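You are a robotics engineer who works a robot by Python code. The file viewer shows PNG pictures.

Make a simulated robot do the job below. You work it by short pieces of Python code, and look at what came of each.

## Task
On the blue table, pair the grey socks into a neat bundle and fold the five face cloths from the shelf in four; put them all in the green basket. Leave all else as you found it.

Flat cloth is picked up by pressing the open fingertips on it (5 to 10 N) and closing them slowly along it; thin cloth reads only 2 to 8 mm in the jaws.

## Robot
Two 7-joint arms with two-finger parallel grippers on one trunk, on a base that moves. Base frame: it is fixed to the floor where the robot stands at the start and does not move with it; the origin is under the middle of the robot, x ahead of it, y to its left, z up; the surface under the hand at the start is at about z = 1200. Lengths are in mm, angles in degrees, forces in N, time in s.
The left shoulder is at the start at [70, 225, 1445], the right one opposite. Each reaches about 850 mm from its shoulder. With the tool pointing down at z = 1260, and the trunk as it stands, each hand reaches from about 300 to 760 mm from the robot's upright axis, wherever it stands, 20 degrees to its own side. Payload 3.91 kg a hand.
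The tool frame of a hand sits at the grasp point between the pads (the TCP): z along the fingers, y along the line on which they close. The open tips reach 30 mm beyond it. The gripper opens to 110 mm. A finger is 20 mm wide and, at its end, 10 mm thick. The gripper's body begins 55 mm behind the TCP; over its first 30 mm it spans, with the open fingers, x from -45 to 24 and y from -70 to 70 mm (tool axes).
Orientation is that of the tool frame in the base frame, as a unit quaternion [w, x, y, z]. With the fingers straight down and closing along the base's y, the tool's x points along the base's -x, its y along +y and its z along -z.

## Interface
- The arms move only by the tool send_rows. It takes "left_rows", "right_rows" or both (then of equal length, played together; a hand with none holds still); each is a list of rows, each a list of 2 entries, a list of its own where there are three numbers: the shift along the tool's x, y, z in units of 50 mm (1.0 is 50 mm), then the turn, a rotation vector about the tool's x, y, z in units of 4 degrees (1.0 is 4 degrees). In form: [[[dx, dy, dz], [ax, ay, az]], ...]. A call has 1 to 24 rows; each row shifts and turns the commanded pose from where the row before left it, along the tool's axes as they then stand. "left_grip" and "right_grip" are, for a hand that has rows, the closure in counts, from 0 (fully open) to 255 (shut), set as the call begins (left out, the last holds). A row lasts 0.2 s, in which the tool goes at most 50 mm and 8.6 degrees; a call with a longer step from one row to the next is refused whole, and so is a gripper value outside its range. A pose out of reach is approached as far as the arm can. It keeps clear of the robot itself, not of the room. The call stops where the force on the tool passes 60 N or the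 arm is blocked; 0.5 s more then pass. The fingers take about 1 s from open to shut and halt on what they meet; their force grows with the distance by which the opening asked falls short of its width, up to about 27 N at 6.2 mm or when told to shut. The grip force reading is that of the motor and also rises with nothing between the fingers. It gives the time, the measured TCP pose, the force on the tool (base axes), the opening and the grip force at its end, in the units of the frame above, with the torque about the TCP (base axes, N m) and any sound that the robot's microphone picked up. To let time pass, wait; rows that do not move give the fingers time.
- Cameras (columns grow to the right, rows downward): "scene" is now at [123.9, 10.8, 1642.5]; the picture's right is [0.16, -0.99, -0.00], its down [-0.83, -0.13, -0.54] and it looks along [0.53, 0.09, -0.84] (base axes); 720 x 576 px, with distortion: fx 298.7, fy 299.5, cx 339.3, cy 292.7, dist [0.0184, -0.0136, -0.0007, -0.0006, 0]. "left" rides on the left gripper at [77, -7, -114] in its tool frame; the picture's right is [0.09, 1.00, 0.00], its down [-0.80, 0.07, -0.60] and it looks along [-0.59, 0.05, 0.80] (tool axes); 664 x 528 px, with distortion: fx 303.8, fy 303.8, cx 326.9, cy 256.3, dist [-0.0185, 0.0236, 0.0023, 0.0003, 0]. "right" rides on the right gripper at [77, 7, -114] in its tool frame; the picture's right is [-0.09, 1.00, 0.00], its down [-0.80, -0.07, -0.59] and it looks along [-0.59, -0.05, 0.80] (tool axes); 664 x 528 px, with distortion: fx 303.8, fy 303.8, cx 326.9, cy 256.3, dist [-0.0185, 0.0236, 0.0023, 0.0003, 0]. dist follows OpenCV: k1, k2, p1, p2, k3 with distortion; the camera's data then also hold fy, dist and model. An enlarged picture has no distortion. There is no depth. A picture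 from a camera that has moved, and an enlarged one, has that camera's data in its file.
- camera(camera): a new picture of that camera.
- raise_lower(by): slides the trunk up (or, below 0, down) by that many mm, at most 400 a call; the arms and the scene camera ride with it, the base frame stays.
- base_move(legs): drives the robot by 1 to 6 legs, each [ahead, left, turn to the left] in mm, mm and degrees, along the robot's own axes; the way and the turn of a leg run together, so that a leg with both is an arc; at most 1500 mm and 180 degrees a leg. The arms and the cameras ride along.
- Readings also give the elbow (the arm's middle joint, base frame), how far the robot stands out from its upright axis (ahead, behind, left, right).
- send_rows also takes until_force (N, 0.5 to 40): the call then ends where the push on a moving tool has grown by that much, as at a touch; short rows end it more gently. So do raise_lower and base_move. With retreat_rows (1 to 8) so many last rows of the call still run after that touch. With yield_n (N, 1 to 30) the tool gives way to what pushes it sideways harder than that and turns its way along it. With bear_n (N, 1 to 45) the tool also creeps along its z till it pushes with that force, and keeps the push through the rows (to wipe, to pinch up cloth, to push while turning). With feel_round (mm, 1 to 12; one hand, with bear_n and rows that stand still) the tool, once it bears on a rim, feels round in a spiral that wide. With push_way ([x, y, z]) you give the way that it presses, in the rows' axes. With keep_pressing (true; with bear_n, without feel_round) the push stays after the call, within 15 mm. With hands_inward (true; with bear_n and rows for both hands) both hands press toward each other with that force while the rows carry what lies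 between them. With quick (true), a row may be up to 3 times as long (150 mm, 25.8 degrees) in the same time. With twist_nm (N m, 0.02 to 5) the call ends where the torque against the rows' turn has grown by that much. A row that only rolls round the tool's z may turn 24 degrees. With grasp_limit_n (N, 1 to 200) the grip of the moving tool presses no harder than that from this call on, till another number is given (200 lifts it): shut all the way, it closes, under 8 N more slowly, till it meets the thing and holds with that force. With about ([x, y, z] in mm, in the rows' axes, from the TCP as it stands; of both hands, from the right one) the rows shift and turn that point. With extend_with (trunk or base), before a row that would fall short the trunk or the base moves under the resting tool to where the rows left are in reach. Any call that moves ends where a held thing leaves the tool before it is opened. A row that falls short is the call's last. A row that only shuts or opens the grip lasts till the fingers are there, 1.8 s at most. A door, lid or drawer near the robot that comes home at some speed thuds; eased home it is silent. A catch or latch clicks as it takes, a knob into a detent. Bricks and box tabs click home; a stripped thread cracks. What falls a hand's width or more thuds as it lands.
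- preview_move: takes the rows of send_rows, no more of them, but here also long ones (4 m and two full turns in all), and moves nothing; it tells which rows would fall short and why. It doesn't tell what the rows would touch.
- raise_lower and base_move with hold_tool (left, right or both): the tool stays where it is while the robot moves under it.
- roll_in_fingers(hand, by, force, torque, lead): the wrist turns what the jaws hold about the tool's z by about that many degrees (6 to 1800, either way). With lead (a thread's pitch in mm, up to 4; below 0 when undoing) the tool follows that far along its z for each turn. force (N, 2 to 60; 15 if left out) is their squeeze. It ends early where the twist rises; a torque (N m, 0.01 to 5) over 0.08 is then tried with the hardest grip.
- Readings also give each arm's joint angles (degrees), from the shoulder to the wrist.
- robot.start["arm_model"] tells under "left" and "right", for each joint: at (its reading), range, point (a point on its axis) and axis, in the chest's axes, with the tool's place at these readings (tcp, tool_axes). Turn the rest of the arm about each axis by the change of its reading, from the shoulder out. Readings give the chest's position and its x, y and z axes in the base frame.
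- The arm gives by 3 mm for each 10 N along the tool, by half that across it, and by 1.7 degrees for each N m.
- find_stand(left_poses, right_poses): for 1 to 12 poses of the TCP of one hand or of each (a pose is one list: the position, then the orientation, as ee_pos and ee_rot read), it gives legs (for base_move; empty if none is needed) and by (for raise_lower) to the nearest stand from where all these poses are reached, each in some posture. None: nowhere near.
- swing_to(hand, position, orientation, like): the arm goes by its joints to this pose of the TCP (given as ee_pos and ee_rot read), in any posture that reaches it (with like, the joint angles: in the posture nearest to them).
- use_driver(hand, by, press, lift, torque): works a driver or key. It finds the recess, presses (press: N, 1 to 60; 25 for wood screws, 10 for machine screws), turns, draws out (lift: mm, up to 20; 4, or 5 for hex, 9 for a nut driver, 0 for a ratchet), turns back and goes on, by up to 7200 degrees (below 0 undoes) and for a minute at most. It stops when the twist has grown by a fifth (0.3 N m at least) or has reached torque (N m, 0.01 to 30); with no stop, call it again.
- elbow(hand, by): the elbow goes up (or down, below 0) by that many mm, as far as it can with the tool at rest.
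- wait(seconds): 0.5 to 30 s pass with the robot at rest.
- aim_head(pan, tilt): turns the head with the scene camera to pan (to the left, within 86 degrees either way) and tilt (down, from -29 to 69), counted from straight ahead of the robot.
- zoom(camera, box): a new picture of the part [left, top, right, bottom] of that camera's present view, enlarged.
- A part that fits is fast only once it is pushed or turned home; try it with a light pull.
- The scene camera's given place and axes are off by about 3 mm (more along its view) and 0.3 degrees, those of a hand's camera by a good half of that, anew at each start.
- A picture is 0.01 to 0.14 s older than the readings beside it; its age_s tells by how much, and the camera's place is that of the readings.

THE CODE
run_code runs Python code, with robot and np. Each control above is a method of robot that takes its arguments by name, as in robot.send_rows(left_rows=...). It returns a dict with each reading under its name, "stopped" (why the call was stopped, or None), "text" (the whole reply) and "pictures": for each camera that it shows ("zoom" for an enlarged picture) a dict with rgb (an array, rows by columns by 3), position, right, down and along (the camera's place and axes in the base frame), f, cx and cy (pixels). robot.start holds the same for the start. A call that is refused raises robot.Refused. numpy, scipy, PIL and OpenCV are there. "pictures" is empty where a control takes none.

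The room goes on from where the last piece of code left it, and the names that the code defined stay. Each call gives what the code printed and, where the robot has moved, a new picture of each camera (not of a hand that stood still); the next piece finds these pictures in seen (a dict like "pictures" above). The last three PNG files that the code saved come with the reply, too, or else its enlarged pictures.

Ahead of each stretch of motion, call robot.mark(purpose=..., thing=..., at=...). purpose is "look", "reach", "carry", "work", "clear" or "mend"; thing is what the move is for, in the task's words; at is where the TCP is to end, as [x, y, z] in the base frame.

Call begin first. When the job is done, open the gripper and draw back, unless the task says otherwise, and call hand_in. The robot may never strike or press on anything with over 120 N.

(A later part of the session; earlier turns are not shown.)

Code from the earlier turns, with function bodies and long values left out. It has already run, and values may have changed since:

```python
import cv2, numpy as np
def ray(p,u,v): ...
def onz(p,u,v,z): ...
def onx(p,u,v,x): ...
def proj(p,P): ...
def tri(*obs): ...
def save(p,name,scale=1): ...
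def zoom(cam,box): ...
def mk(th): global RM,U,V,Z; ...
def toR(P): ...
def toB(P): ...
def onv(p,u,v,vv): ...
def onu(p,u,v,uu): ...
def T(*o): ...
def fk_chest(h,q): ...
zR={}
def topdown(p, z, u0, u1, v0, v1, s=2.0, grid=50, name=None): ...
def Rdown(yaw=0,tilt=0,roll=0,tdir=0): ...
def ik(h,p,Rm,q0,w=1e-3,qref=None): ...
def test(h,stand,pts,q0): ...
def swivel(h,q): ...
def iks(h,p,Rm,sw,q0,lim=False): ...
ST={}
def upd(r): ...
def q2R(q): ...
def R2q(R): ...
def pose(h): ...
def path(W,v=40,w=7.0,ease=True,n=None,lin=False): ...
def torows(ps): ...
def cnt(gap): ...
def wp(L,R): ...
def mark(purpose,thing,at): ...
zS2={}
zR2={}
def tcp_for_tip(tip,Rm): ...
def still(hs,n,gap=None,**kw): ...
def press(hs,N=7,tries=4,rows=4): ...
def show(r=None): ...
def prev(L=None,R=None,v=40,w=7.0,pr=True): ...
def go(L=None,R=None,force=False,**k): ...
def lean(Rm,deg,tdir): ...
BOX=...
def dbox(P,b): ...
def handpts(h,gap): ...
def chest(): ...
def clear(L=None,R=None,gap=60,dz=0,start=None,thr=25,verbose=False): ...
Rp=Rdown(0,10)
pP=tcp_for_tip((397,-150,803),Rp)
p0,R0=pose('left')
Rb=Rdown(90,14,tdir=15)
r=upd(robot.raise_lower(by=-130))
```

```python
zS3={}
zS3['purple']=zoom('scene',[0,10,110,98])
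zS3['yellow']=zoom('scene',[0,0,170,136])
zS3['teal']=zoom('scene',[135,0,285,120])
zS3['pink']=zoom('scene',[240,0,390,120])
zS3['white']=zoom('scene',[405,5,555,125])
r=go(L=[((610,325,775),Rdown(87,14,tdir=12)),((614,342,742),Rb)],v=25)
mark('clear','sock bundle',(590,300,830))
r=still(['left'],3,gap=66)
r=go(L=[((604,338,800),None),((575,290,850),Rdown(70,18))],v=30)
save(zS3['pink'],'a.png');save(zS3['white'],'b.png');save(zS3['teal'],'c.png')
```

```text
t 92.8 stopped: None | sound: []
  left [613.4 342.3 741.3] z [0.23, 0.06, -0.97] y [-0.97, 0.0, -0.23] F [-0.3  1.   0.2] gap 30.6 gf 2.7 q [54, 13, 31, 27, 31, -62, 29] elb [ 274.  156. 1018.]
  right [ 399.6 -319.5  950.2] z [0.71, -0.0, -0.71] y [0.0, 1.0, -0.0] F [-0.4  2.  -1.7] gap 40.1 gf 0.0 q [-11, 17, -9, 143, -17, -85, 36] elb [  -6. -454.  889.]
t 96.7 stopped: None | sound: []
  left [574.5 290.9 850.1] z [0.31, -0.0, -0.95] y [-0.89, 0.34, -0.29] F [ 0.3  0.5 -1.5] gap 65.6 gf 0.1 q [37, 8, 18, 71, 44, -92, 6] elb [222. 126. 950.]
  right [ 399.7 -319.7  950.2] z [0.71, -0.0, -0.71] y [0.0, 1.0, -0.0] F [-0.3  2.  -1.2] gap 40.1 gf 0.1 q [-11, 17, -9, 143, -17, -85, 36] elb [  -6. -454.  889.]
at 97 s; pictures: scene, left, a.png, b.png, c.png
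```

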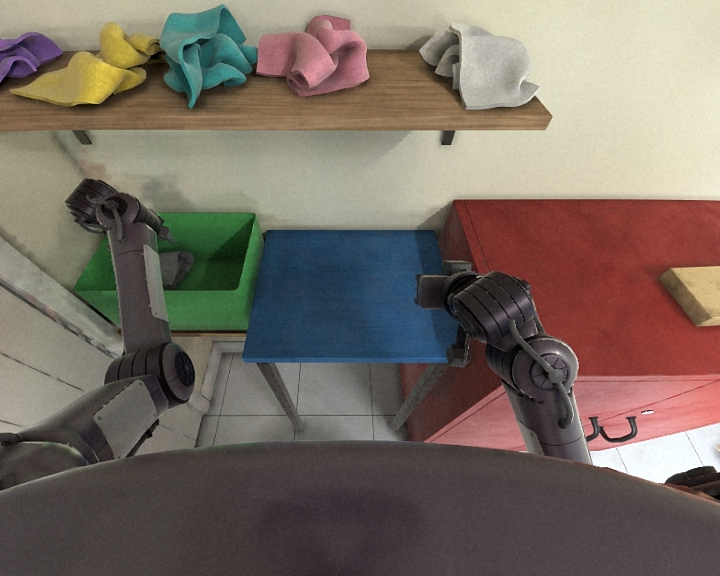

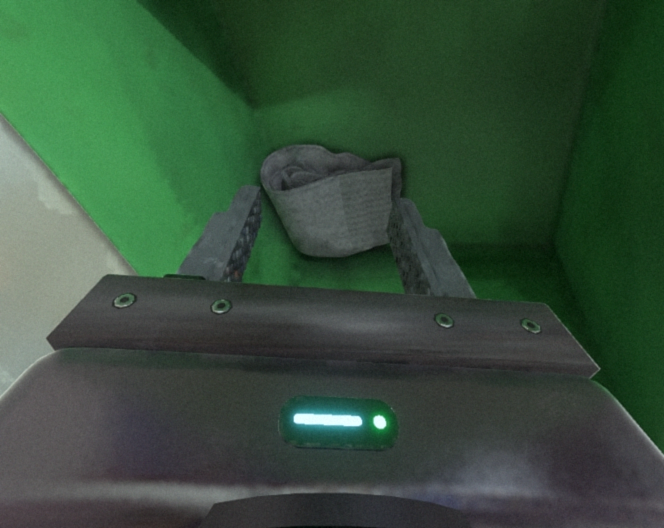

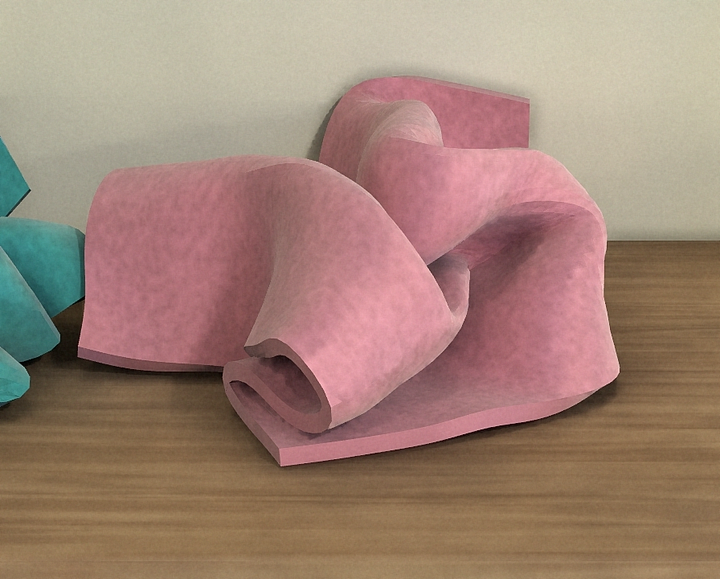

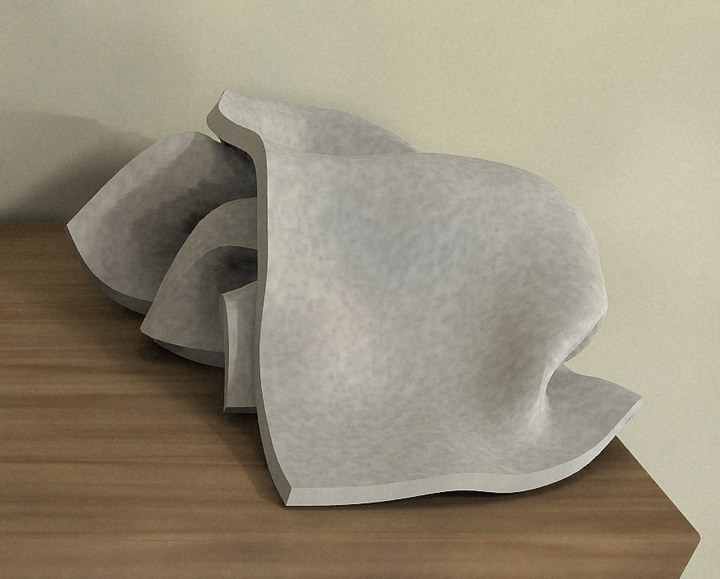

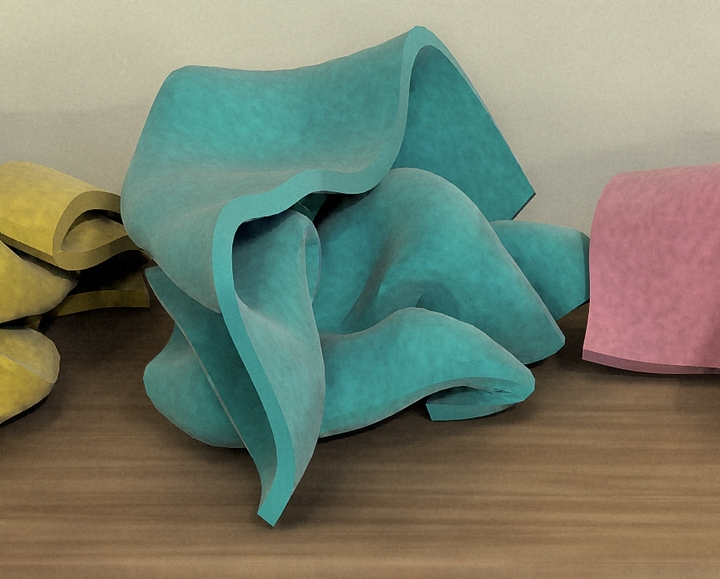

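```python
save(zS2['teal'],'a.png');save(zR2['teal'],'b.png');save(zR['teal'],'c.png')
```

```text
at 97 s; pictures: a.png, b.png, c.png
```

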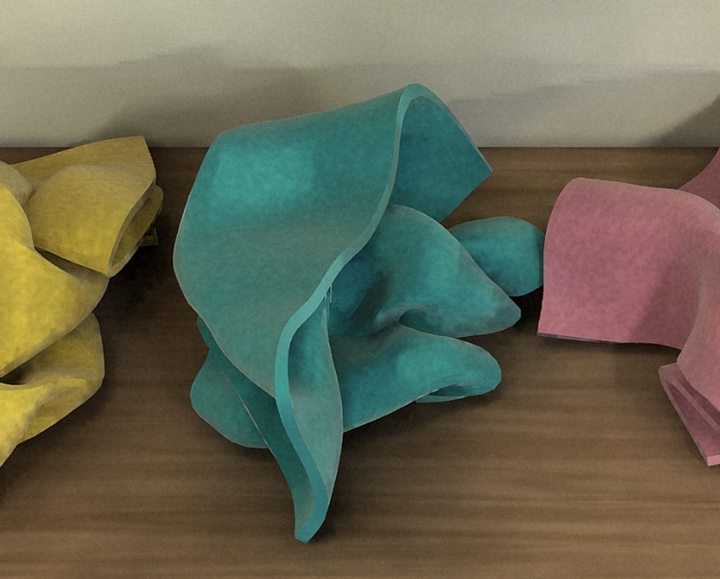

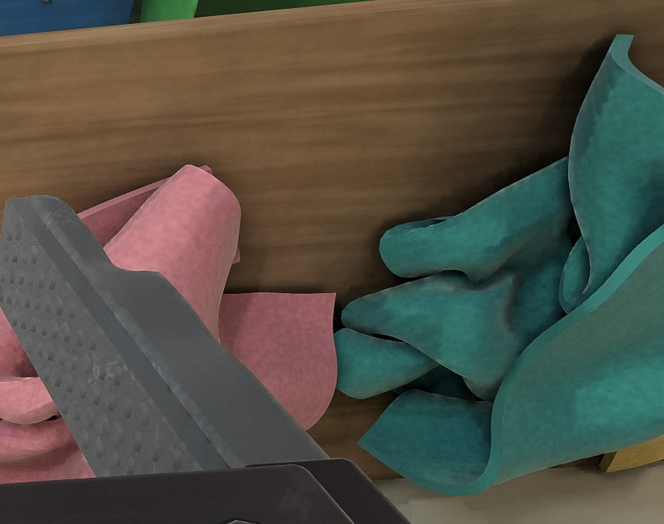

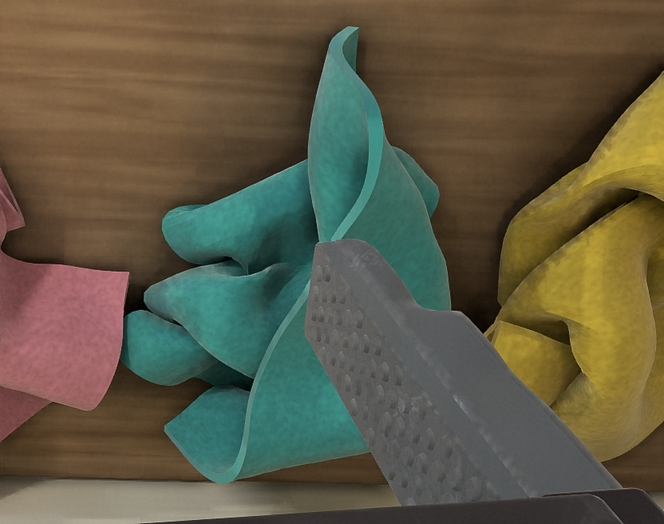

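```python
save(zS2['pink'],'a.png');save(zR2['pink'],'b.png');save(zR['pink'],'c.png')
```

```text
at 97 s; pictures: a.png, b.png, c.png
```

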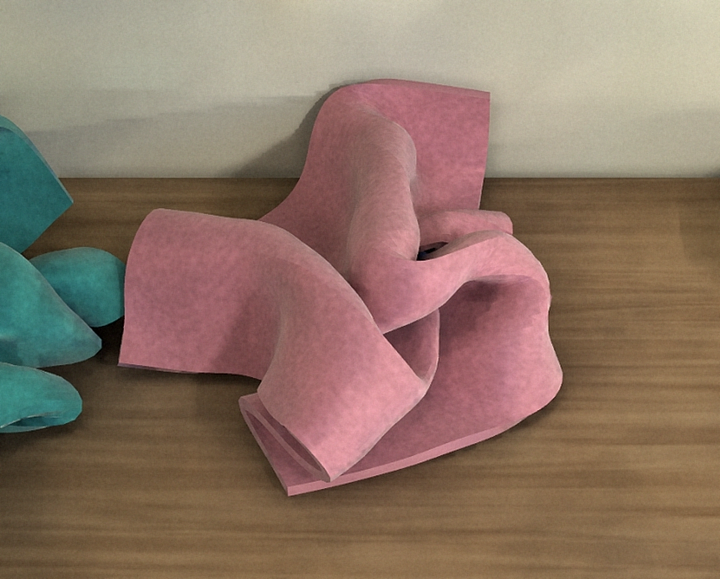

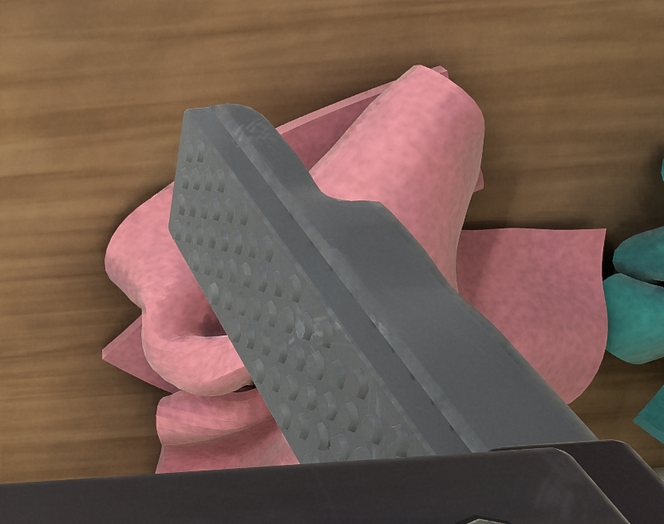

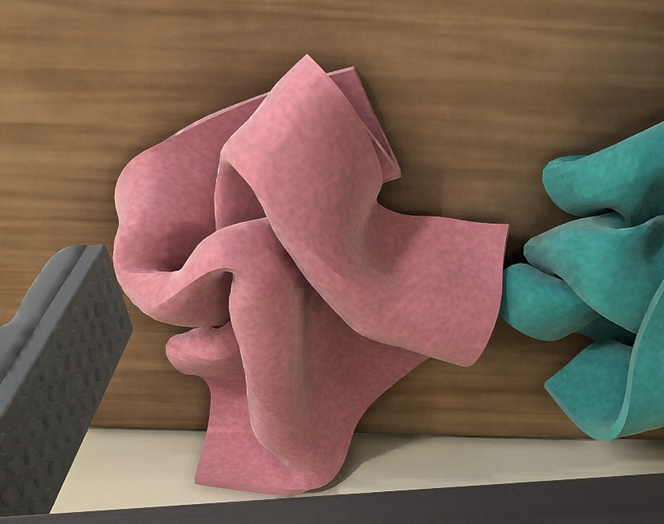

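```python
save(zS2['white'],'a.png');save(zR2['white'],'b.png');save(zR['white'],'c.png')
```

```text
at 97 s; pictures: a.png, b.png, c.png
```

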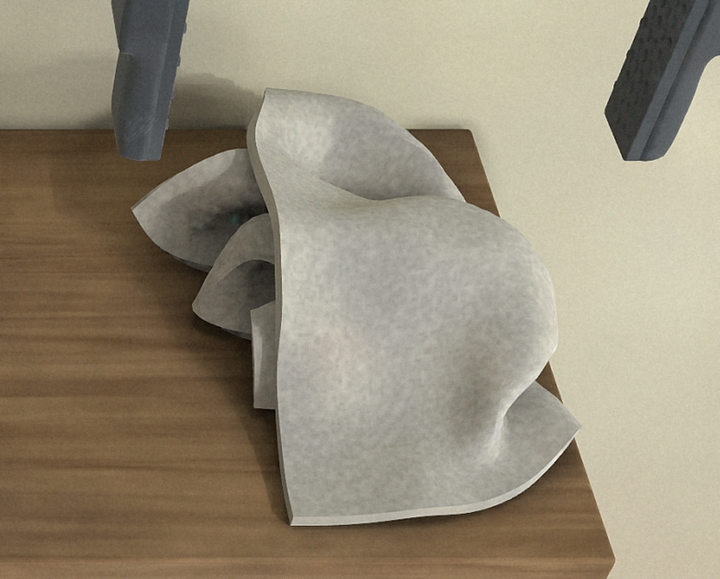

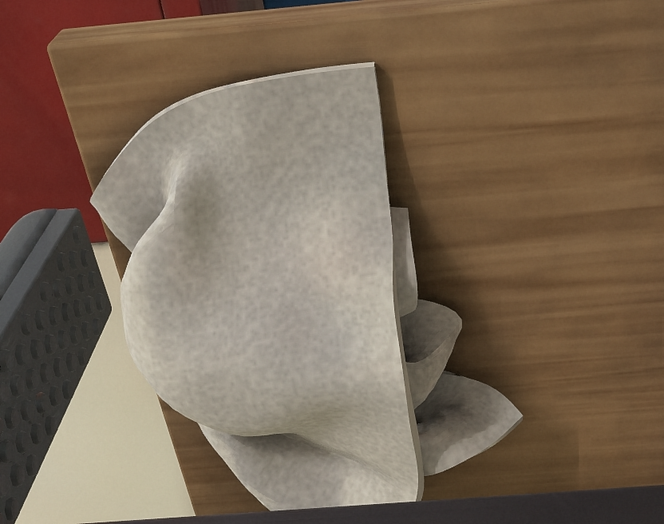

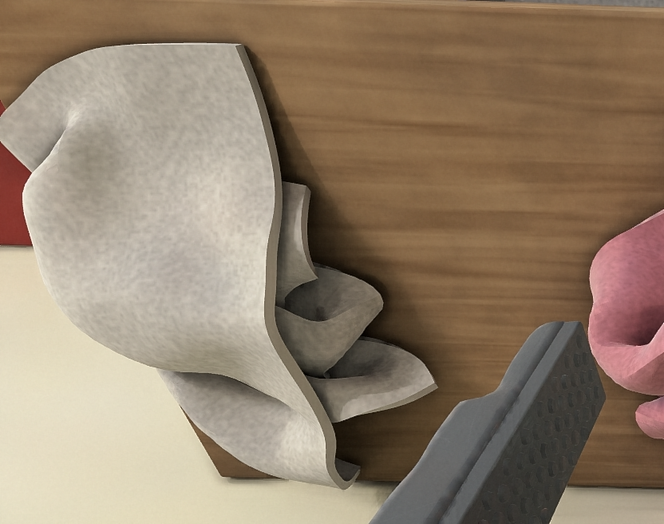

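```python
def T4(k,a=None,b=None,c=None,d=None):
    o=[]
    for z,px in ((zS2,a),(zS3,b),(zR,c),(zR2,d)):
        if px is not None: o.append((z[k],*px))
    return T(*o)
print('teal front',T4('teal',(301,541),(267,521),(353,27),(624,35)))
print('teal back',T4('teal',(492,172),(533,196),(165,428),(360,441)))
print('teal hump top',T4('teal',(413,88),(420,33),(229,478),(470,488)))
print('teal front bend',T4('teal',(284,350),(226,212),(376,135)))
print('teal low corner',T4('teal',(420,402),(430,412),None,None))
print('pink left',T4('pink',(119,364),(79,352),(508,225),(606,229)))
print('pink front',T4('pink',(288,491),(281,457),(353,68),(445,68)))
print('pink wall',T4('pink',(490,93),(529,101),(196,484)))
print('pink left top',T4('pink',(155,210),(112,170),(470,366)))
print('white front',T4('white',(292,521),(288,496),(241,45),(374,65)))
print('white right',T4('white',(581,427),(641,399),None,(91,202)))
print('white mid',T4('white',(254,407),(226,410),(306,185),(408,208)))
print('white left',T4('white',(133,210),(67,227),(436,386),(522,416)))
print('white back top',T4('white',(267,90),(224,92),(345,488)))
print('yellow front',T((zS2['yellow'],85,403),(zS3['yellow'],*[(10-0)*720/170,92*720/170])))
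save(zS3['yellow'],'a.png');save(zR['yellow'],'b.png');save(zS3['purple'],'c.png')
```

```text
teal front (array([ 484.4,   42.9, 1203.1]), [2.1, 3.5, 2.8, 2.7])
teal back (array([ 646.6,   -3.2, 1226.3]), [3.0, 3.3, 2.3, 3.9])
teal hump top (array([ 643.1,   17.6, 1263.7]), [2.8, 1.9, 2.1, 2.4])
teal front bend (array([ 507.1,   35.7, 1261.2]), [2.9, 3.8, 4.2])
teal low corner (array([ 552.1,   12.6, 1200.3]), [0.5, 0.5])
pink left (array([ 580.5,  -25. , 1206.9]), [2.4, 3.3, 1.8, 3.8])
pink front (array([ 521.7,  -88.8, 1202.1]), [1.8, 2.6, 1.3, 3.0])
pink wall (array([ 709.8, -160.6, 1230.1]), [1.2, 0.9, 1.2])
pink left top (array([ 634.3,  -36.4, 1232.2]), [2.1, 1.5, 0.7])
white front (array([ 487.7, -301. , 1200.9]), [0.8, 0.5, 0.3, 1.0])
white right (array([ 524.5, -403.2, 1208.7]), [0.6, 0.3, 0.3])
white mid (array([ 539.9, -295.6, 1201.4]), [0.8, 1.2, 0.8, 1.8])
white left (array([ 626.5, -259.4, 1217.6]), [1.4, 1.4, 1.1, 2.6])
white back top (array([ 676.9, -312.7, 1234.8]), [2.4, 2.2, 2.0])
yellow front (array([ 524. ,  292.5, 1208.1]), [3.7, 3.7])
at 97 s; pictures: a.png, b.png, c.png
```

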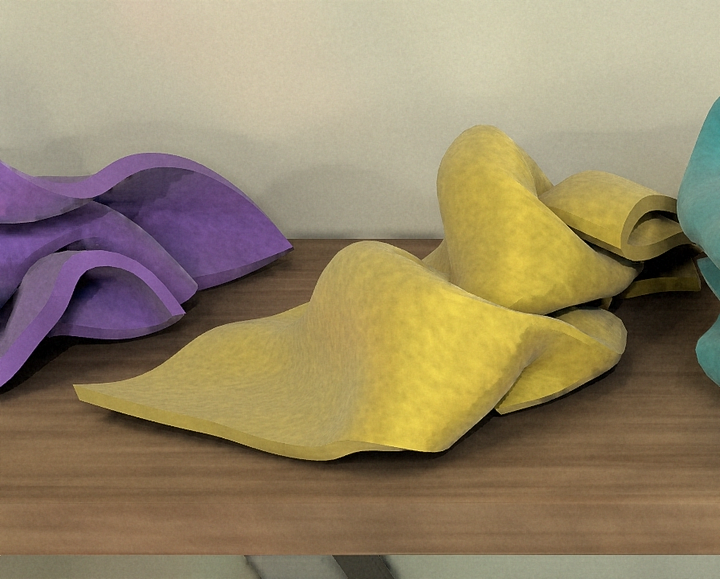

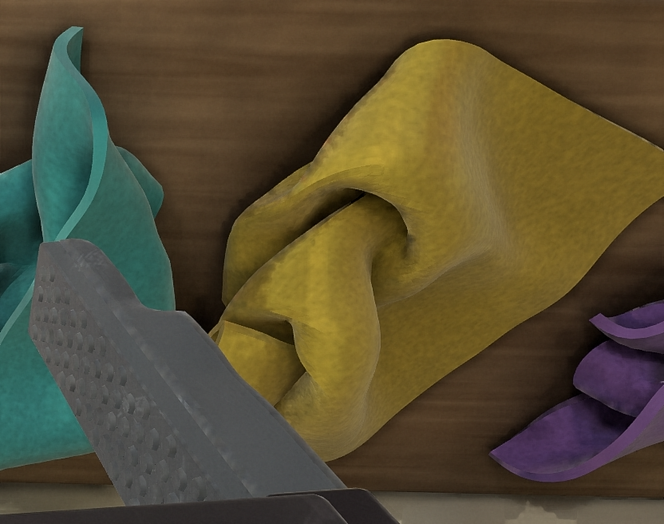

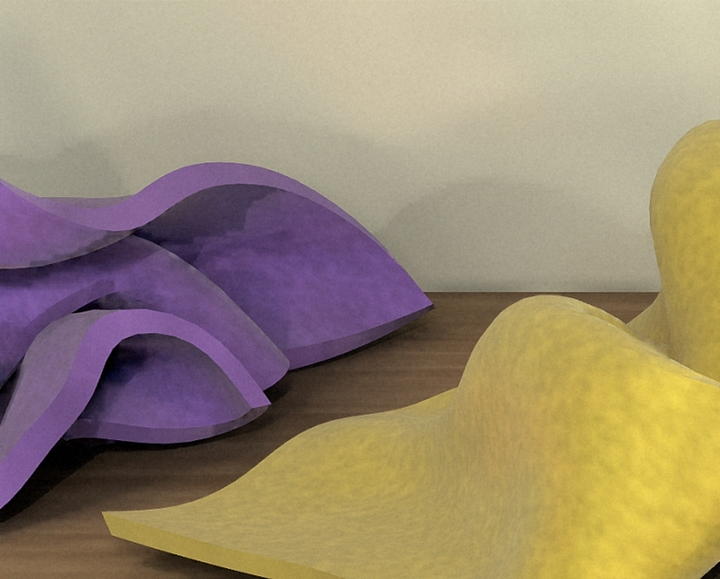

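```python
def Rzy(z,y):
    z=np.array(z,float);z/=np.linalg.norm(z);y=np.array(y,float);y-=z*(y@z);y/=np.linalg.norm(y);return np.stack([np.cross(y,z),y,z],1)
def Rzx(z,x):
    z=np.array(z,float);z/=np.linalg.norm(z);x=np.array(x,float);x-=z*(x@z);x/=np.linalg.norm(x);return np.stack([x,np.cross(z,x),z],1)
W=[((545,255,915),Rdown(50,25)),((440,150,960),Rdown(15,42)),((405,80,1010),Rdown(0,60))]
clear(L=W)
mark('reach','teal face cloth, front corner',(485,41,1220))
r=go(L=W,gl=44,v=45,quiet=True)
r=upd(robot.raise_lower(by=175))
Rg=Rdown(0,84)
r=go(L=[((430,42,1226),Rg)],v=35); print(chest())
```

```text
left ikerr 10.5 N 13 j4min 71 j4max 144 j6min -99 end [  1.   8.  17. 144. -84. -71.  81.] {}
PREVIEW: left hand would fall short: row 7, 8, 9 (row 7: the arm would meet the robot's body; short by 26.0 mm and 6.0 degrees; the last pose is in reach with the trunk moved by 100.0 mm; with extend_with the robot looks for a place from which the rows are in reach)
Traceback (most recent call last):
  File "code51", line 9, in <module>
    r=go(L=W,gl=44,v=45,quiet=True)
  File "code34", line 18, in go
    if not force and not prev(L,R): raise Exception('not in reach')
                                    ^^^^^^^^^^^^^^^^^^^^^^^^^^^^^^^
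Exception: not in reach
at 97 s; pictures: scene
```

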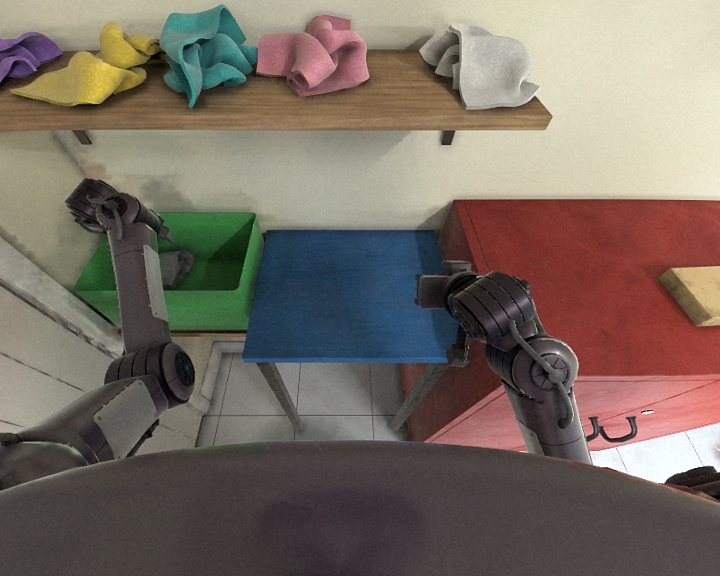

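```python
r=upd(robot.raise_lower(by=175,hold_tool='left')); show(r); print(chest())
Rg=Rdown(0,84)
W=[((545,255,915),Rdown(50,25)),((445,150,975),Rdown(15,42)),((415,80,1090),Rdown(0,60)),((420,50,1200),Rdown(0,76)),((445,42,1225),Rg)]
clear(L=W,gap=44)
r=go(L=W,gl=44,v=45)
```

```text
t 99.9 stopped: None | sound: []
  left [574.8 290.5 849.9] z [0.31, -0.0, -0.95] y [-0.89, 0.34, -0.29] F [-0.1  1.2 -1.2] gap 65.6 gf 0.0 q [39, 1, 41, 47, 26, -61, 7] elb [ 229.  100. 1127.]
  right [ 399.8 -320.1 1124.8] z [0.71, -0.0, -0.71] y [0.0, 1.0, 0.0] F [ 0.7 -0.5  0.5] gap 40.1 gf 0.1 q [-11, 16, -8, 143, -19, -85, 37] elb [  -7. -451. 1063.]
[ -36.3 -145.2 1350.4]
left ikerr 2.9 N 20 j4min 45 j4max 144 j6min -73 end [  63.   62. -106.  140.   79.  -54.   23.] {('fing', 'shelf'): (12, 19), ('fore', 'lwall'): (14, 17), ('upper', 'lwall'): (17, 17)}
PREVIEW: left hand would fall short: row 15 (row 15: joint 4 at its end (1 is at the shoulder); short by 18.0 mm and 2.0 degrees; another posture of the arm reaches the last pose; with extend_with the robot looks for a place from which the rows are in reach)
Traceback (most recent call last):
  File "code52", line 6, in <module>
    r=go(L=W,gl=44,v=45)
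  File "code34", line 18, in go
    if not force and not prev(L,R): raise Exception('not in reach')
                                    ^^^^^^^^^^^^^^^^^^^^^^^^^^^^^^^
Exception: not in reach
at 100 s; pictures: scene, right
```

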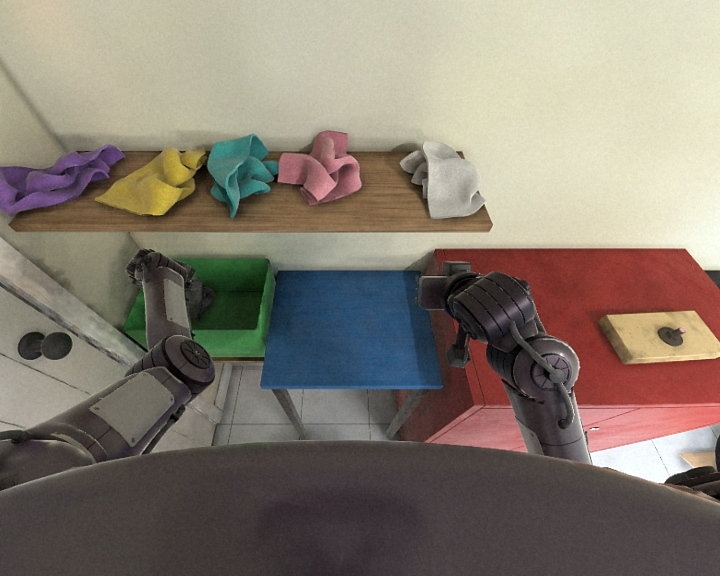

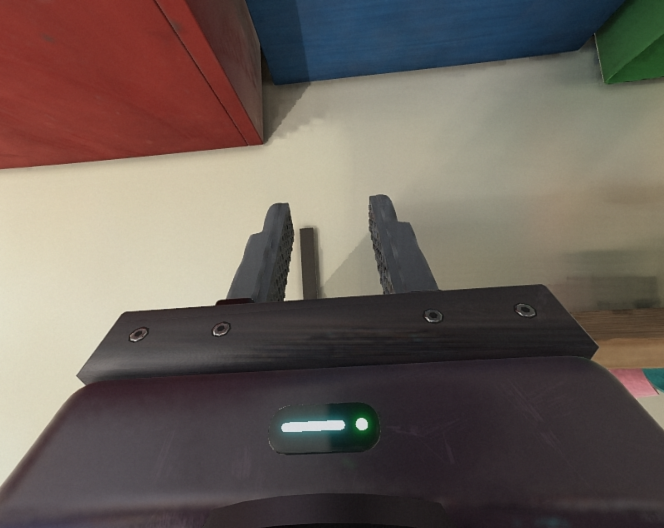

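```python
W=[((555,260,915),Rdown(50,25)),((490,160,950),Rdown(20,38))]
r=go(L=W,gl=44,v=45,quiet=True)
r=upd(robot.base_move(legs=[[-75,0,0]])); show(r); print(chest(),ST['robot x, y, heading'])
Rg=Rdown(0,84)
W=[((412,90,1070),Rdown(5,58)),((418,50,1195),Rdown(0,76)),((440,42,1225),Rg)]
clear(L=W,gap=44); print(prev(L=W))
```

```text
t 104.6 stopped: None | sound: []
  left [412.8 160.2 950.4] z [0.62, -0.0, -0.79] y [-0.27, 0.94, -0.21] F [ 0.5  1.5 -1.4] gap 43.5 gf 0.0 q [-2, -9, 22, 106, -17, -64, 13] elb [ -39.   38. 1053.]
  right [ 324.3 -319.5 1124.8] z [0.71, 0.0, -0.71] y [-0.0, 1.0, 0.0] F [-1.7  0.6 -1.1] gap 40.1 gf 0.0 q [-11, 17, -9, 142, -18, -85, 36] elb [ -80. -454. 1064.]
[-114.2 -145.7 1350.4] [-134.5, -130.9, -7.0]
left ikerr 0.0 N 12 j4min 105 j4max 133 j6min -64 end [ -4.  -4.  -9. 130.  12. -41. -11.] {('fing', 'shelf'): (12, 11)}
True
at 105 s; pictures: scene, right, left
```

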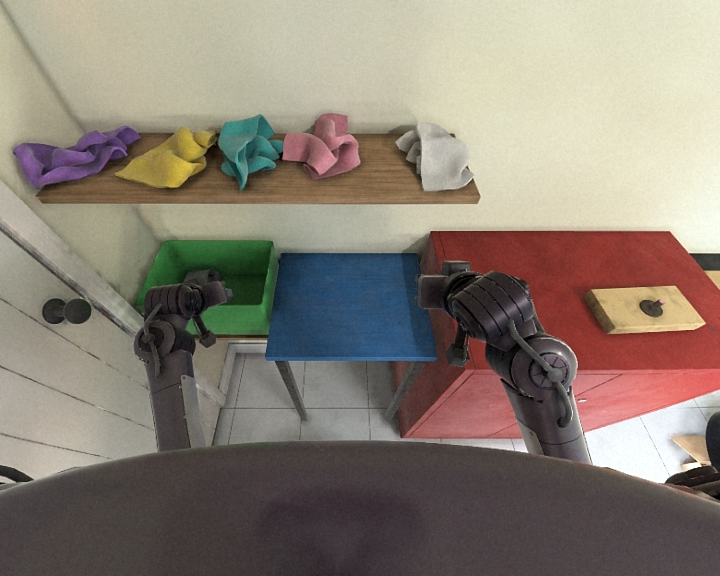

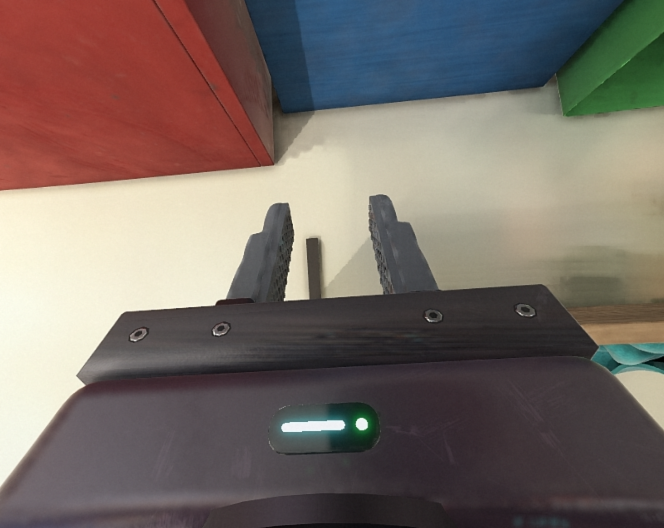

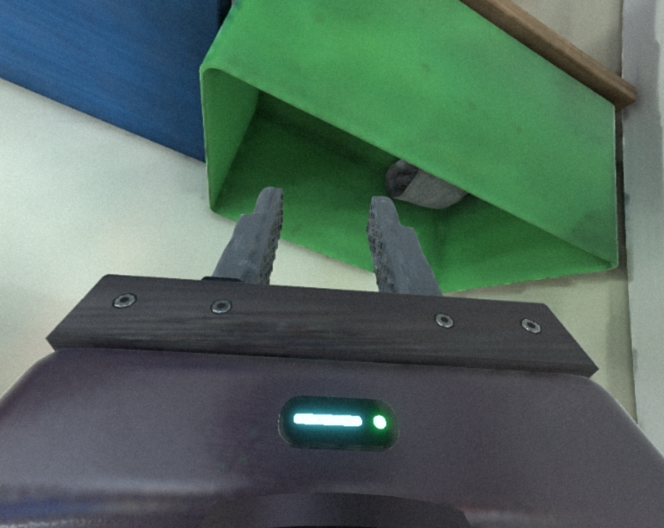

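```python
zS4={}
zS4['purple']=zoom('scene',[5,105,150,221])
zS4['yellow']=zoom('scene',[105,110,225,206])
zS4['teal']=zoom('scene',[190,105,310,201])
zS4['pink']=zoom('scene',[260,100,380,196])
zS4['white']=zoom('scene',[375,108,495,204])
r=go(L=W,v=45)
zl=zoom('left',[200,120,460,330])
za=zoom('scene',[190,105,330,217])
print(proj(zl,toB((484,43,1203))),proj(za,toB((484,43,1203))))
```

```text
t 107.6 stopped: None | sound: []
  left [ 440.7   42.5 1224.1] z [0.99, 0.0, -0.11] y [-0.0, 1.0, 0.0] F [ 0.9  1.8 -1.7] gap 43.5 gf 0.0 q [-4, 3, -12, 131, 16, -42, -8] elb [ -48.   89. 1050.]
  right [ 325.5 -319.4 1124.5] z [0.71, 0.0, -0.71] y [-0.0, 1.0, 0.0] F [-1.1  0.4  0.7] gap 40.1 gf 0.0 q [-11, 17, -9, 143, -18, -85, 36] elb [ -80. -455. 1064.]
[[336.5 130.5]] [[250.5 438.5]]
at 108 s; pictures: scene, left, 165_zoom.png, 168_zoom.png, 169_zoom.png
```

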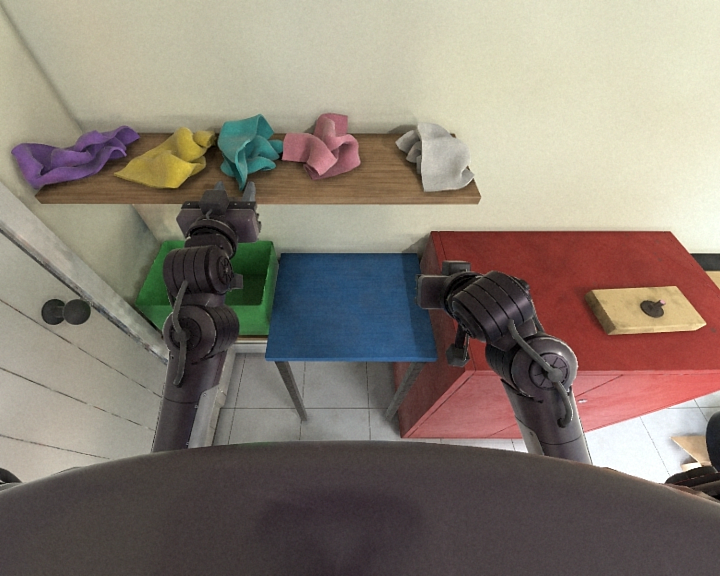

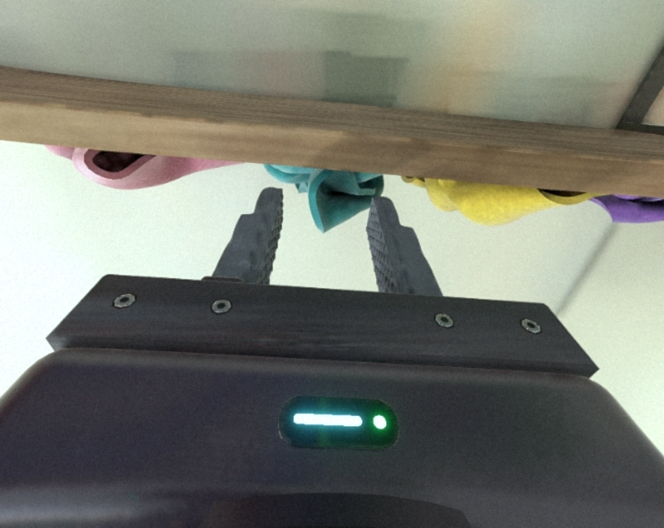

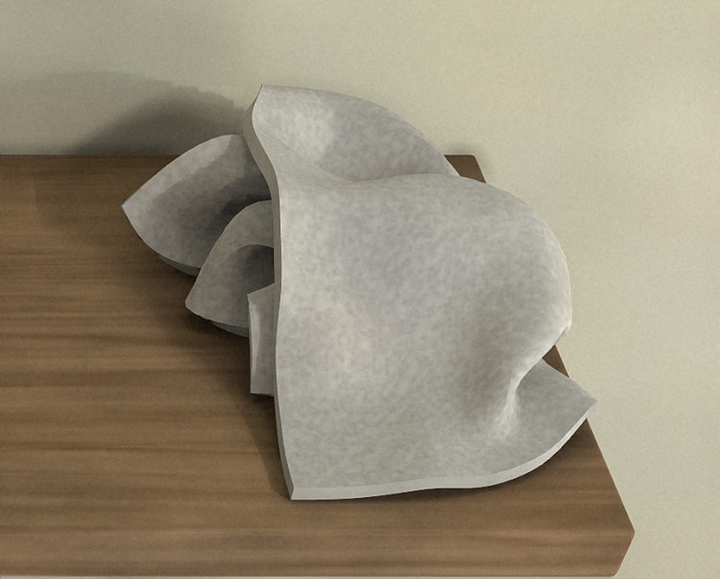

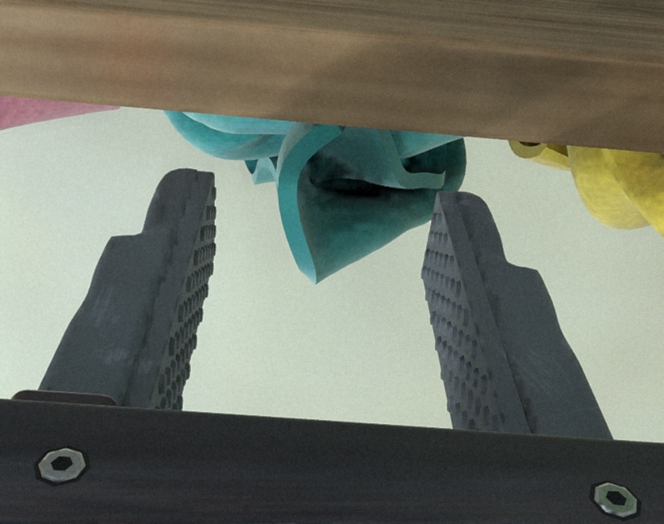

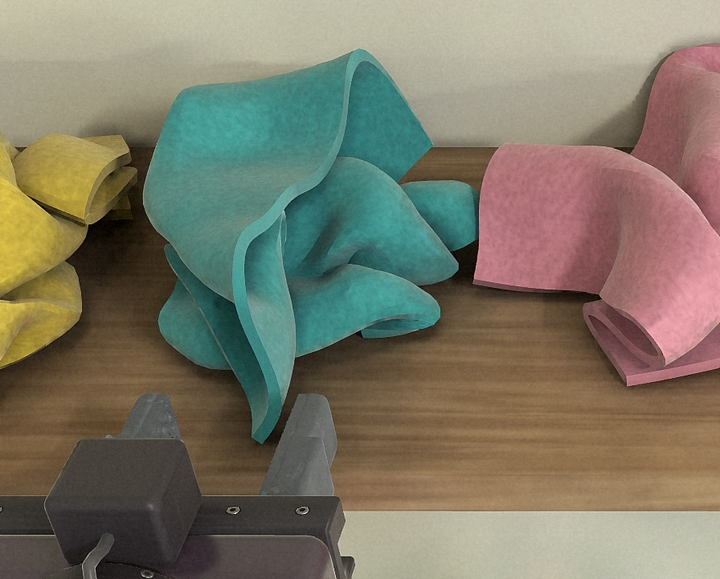

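```python
r=go(L=[((485,42,1218),Rg)],v=18,quiet=True)
r=still(['left'],3,gap=0); show(r)
za=zoom('scene',[190,105,330,217])
```

```text
t 110.3 stopped: None | sound: []
  left [ 485.2   41.9 1218.1] z [0.99, -0.0, -0.1] y [0.0, 1.0, 0.0] F [-0.5  2.6 -0.8] gap 3.7 gf 26.8 q [3, 2, -10, 122, 12, -40, -4] elb [ -11.   86. 1052.]
  right [ 325.4 -319.5 1124.5] z [0.71, 0.0, -0.71] y [-0.0, 1.0, 0.0] F [-1.2 -1.5  1.5] gap 40.1 gf 0.1 q [-11, 17, -9, 143, -18, -85, 36] elb [ -80. -455. 1064.]
at 110 s; pictures: scene, left, 174_zoom.png
```

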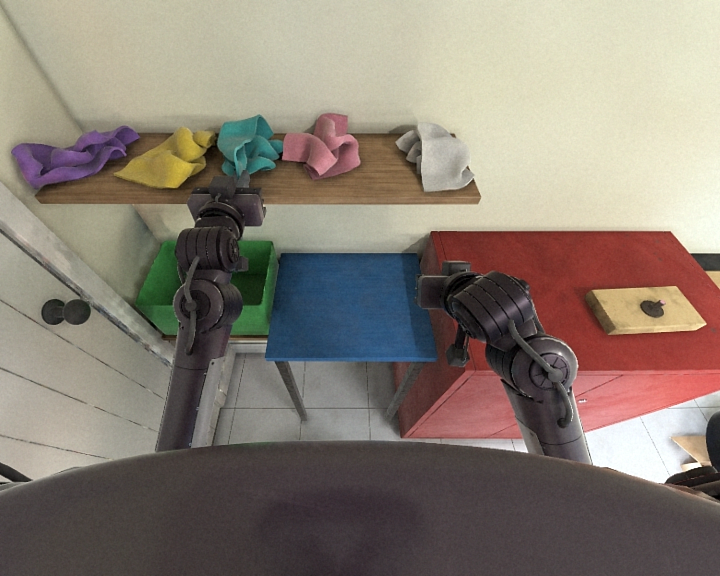

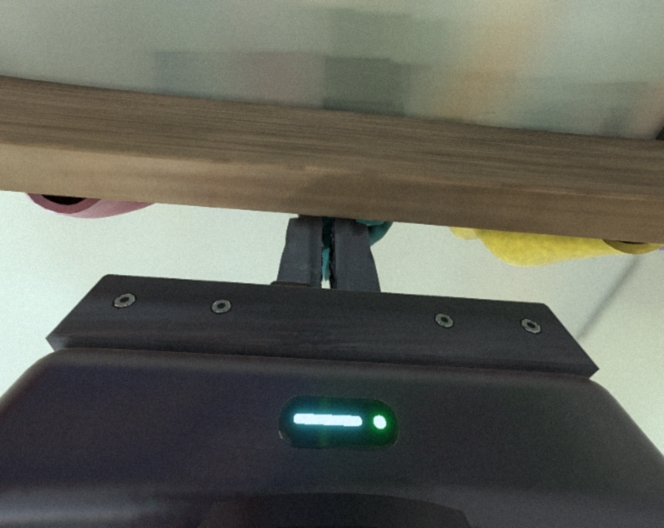

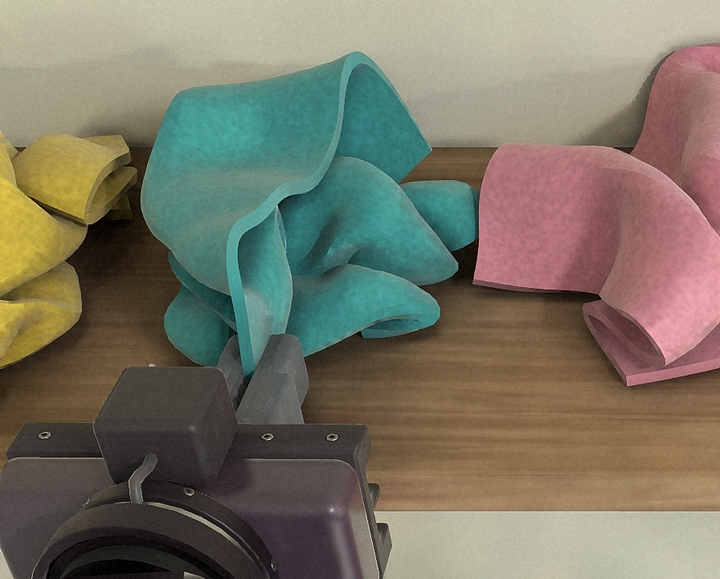

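```python
RA=Rdown(-90,55)
WL=[((480,38,1290),Rdown(-10,84)),((455,20,1390),Rdown(-35,84)),((385,-25,1380),Rdown(-65,76)),((350,-50,1260),RA)]
RV=Rzx((0.65,0.75,-0.05),(0,0,-1))
WR=[((322,-318,1115),Rdown(5,50)),((310,-312,1085),Rdown(15,62,tdir=15)),((295,-305,1040),Rdown(32,76,tdir=32)),((280,-295,1000),RV)]
clear(L=WL,R=WR,gap=44); print(prev(L=WL,R=WR))
```

```text
left ikerr 0.0 N 17 j4min 121 j4max 140 j6min -105 end [  26.   20.  -34.  139.   -2. -105.  -49.] {('fing', 'shelf'): (5, 0)}
right ikerr 0.0 N 17 j4min 113 j4max 143 j6min -85 end [-27.  54. -21. 113.  -1.  27.  30.] {}
True
at 110 s; pictures: scene
```

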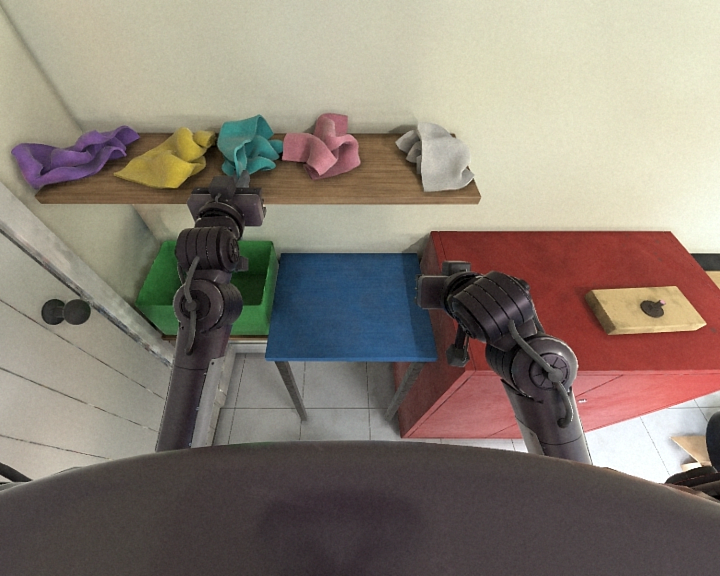

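```python
WL=[((480,42,1290),Rdown(-10,84)),((455,38,1395),Rdown(-35,84)),((388,5,1385),Rdown(-65,76)),((350,-50,1260),RA)]
mark('carry','teal face cloth to the blue table',(350,-50,1260))
r=go(L=WL,R=WR,v=30)
za=zoom('scene',[200,150,460,400])
```

```text
t 114.7 stopped: None | sound: []
  left [ 350.1  -50.  1259.7] z [0.82, -0.0, -0.57] y [0.57, 0.01, 0.82] F [ 0.9  2.  -1.9] gap 3.1 gf 27.1 q [27, 21, -34, 140, -1, -105, -49] elb [  96.  178. 1105.]
  right [ 279.5 -296.   999.9] z [0.66, 0.75, -0.05] y [-0.75, 0.66, 0.0] F [-1.7  1.9  2.6] gap 40.1 gf 0.0 q [-15, 65, -43, 113, 19, 26, 39] elb [ -66. -637. 1213.]
at 115 s; pictures: scene, right, left, 180_zoom.png
```

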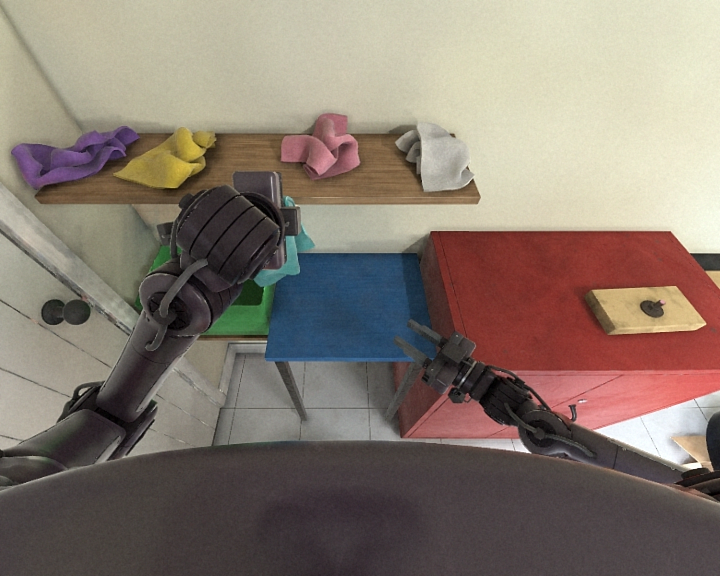

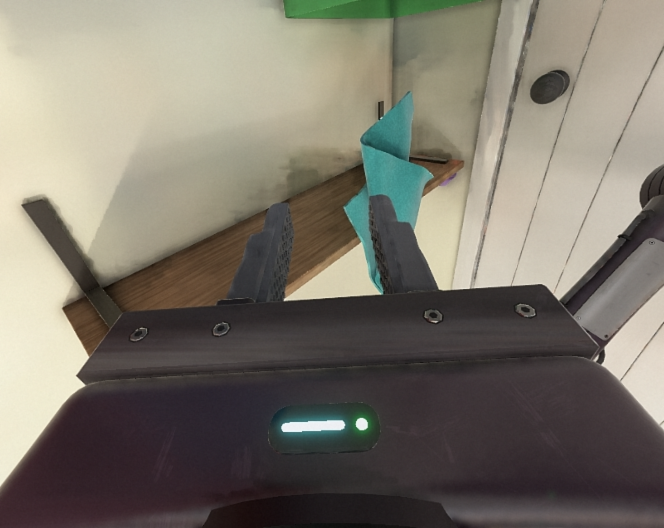

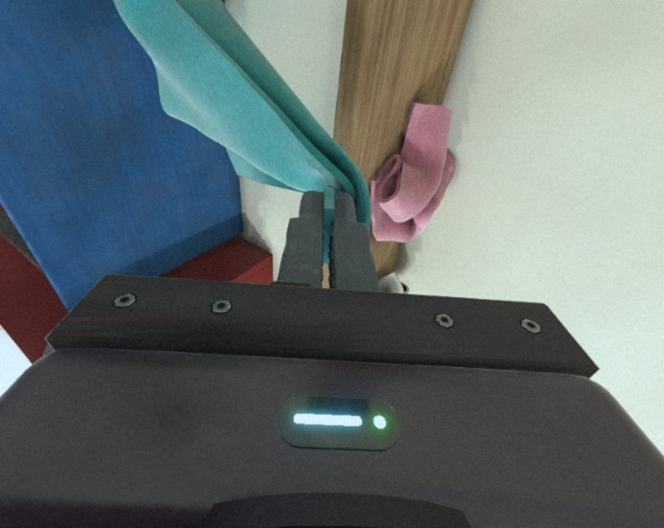

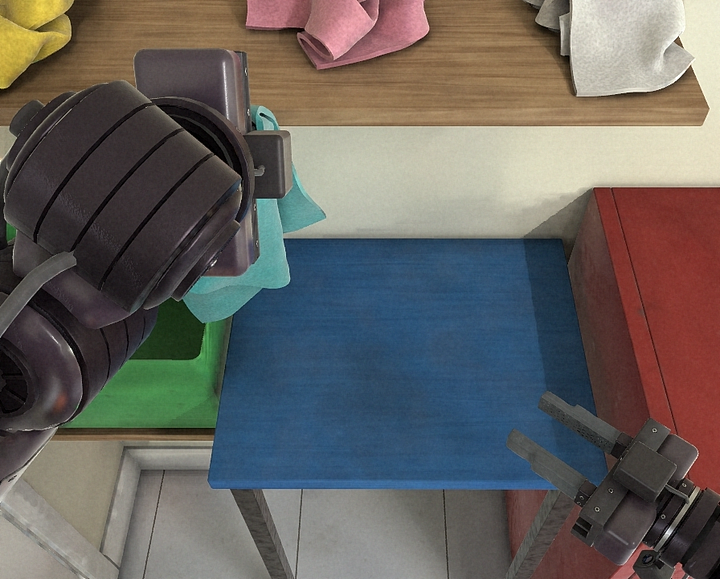

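```python
zr=zoom('right',[270,80,520,310]); za=zoom('scene',[230,180,350,300]); zl=zoom('left',[100,0,400,240])
save(zr,'a.png');save(za,'b.png');save(zl,'c.png')
```

```text
at 117 s; pictures: a.png, b.png, c.png
```

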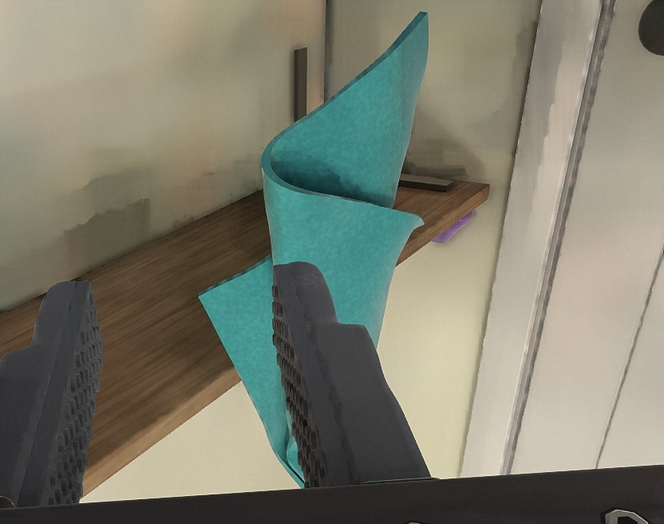

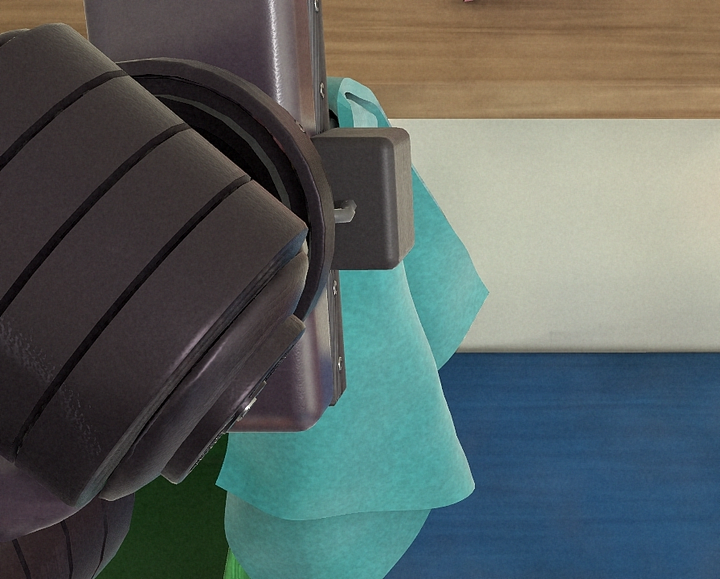

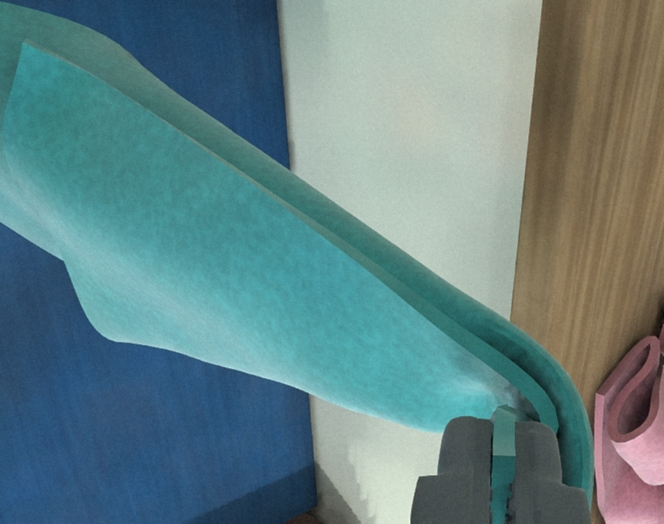

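```python
print('C1',T((zr,199,297),(za,488,293)))
print('C2',T((zr,422,221),(za,217,484),(zl,24,41)))
print('bend',T((zr,264,165),(za,473,490)))
def epi(pA,u,v,pB,zs):
    o,r=ray(pA,u,v); return [(np.round(toR(o+r*t)),np.round(proj(pB,o+r*t)[0])) for t in zs]
print('C1 upper edge pt', epi(zr,280,465,za,np.arange(400,560,20)))
print('C1 lower edge pt', epi(zr,268,260,za,np.arange(360,520,20)))
```

```text
C1 (array([ 450.9,  -97.2, 1106.2]), [0.3, 0.3])
C2 (array([ 367.7,   16.1, 1080.8]), [2.0, 5.1, 4.5])
bend (array([ 407.3,  -87.8, 1025.5]), [0.3, 0.3])
C1 upper edge pt [(array([ 373., -126., 1181.]), array([544., 301.])), (array([ 382., -113., 1194.]), array([507., 257.])), (array([ 391., -100., 1206.]), array([469., 212.])), (array([ 400.,  -87., 1219.]), array([430., 167.])), (array([ 408.,  -75., 1231.]), array([391., 120.])), (array([ 417.,  -62., 1244.]), array([351.,  72.])), (array([ 426.,  -49., 1257.]), array([310.,  23.])), (array([ 435.,  -36., 1269.]), array([267., -27.]))]
C1 lower edge pt [(array([ 390., -110., 1066.]), array([517., 465.])), (array([ 401.,  -95., 1073.]), array([481., 434.])), (array([ 412.,  -80., 1081.]), array([446., 403.])), (array([ 422.,  -65., 1088.]), array([411., 372.])), (array([ 433.,  -50., 1096.]), array([375., 340.])), (array([ 444.,  -35., 1104.]), array([340., 309.])), (array([ 455.,  -20., 1111.]), array([305., 278.])), (array([ 465.,   -5., 1119.]), array([269., 247.]))]
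at 117 s; pictures: none, as the robot has not moved
```

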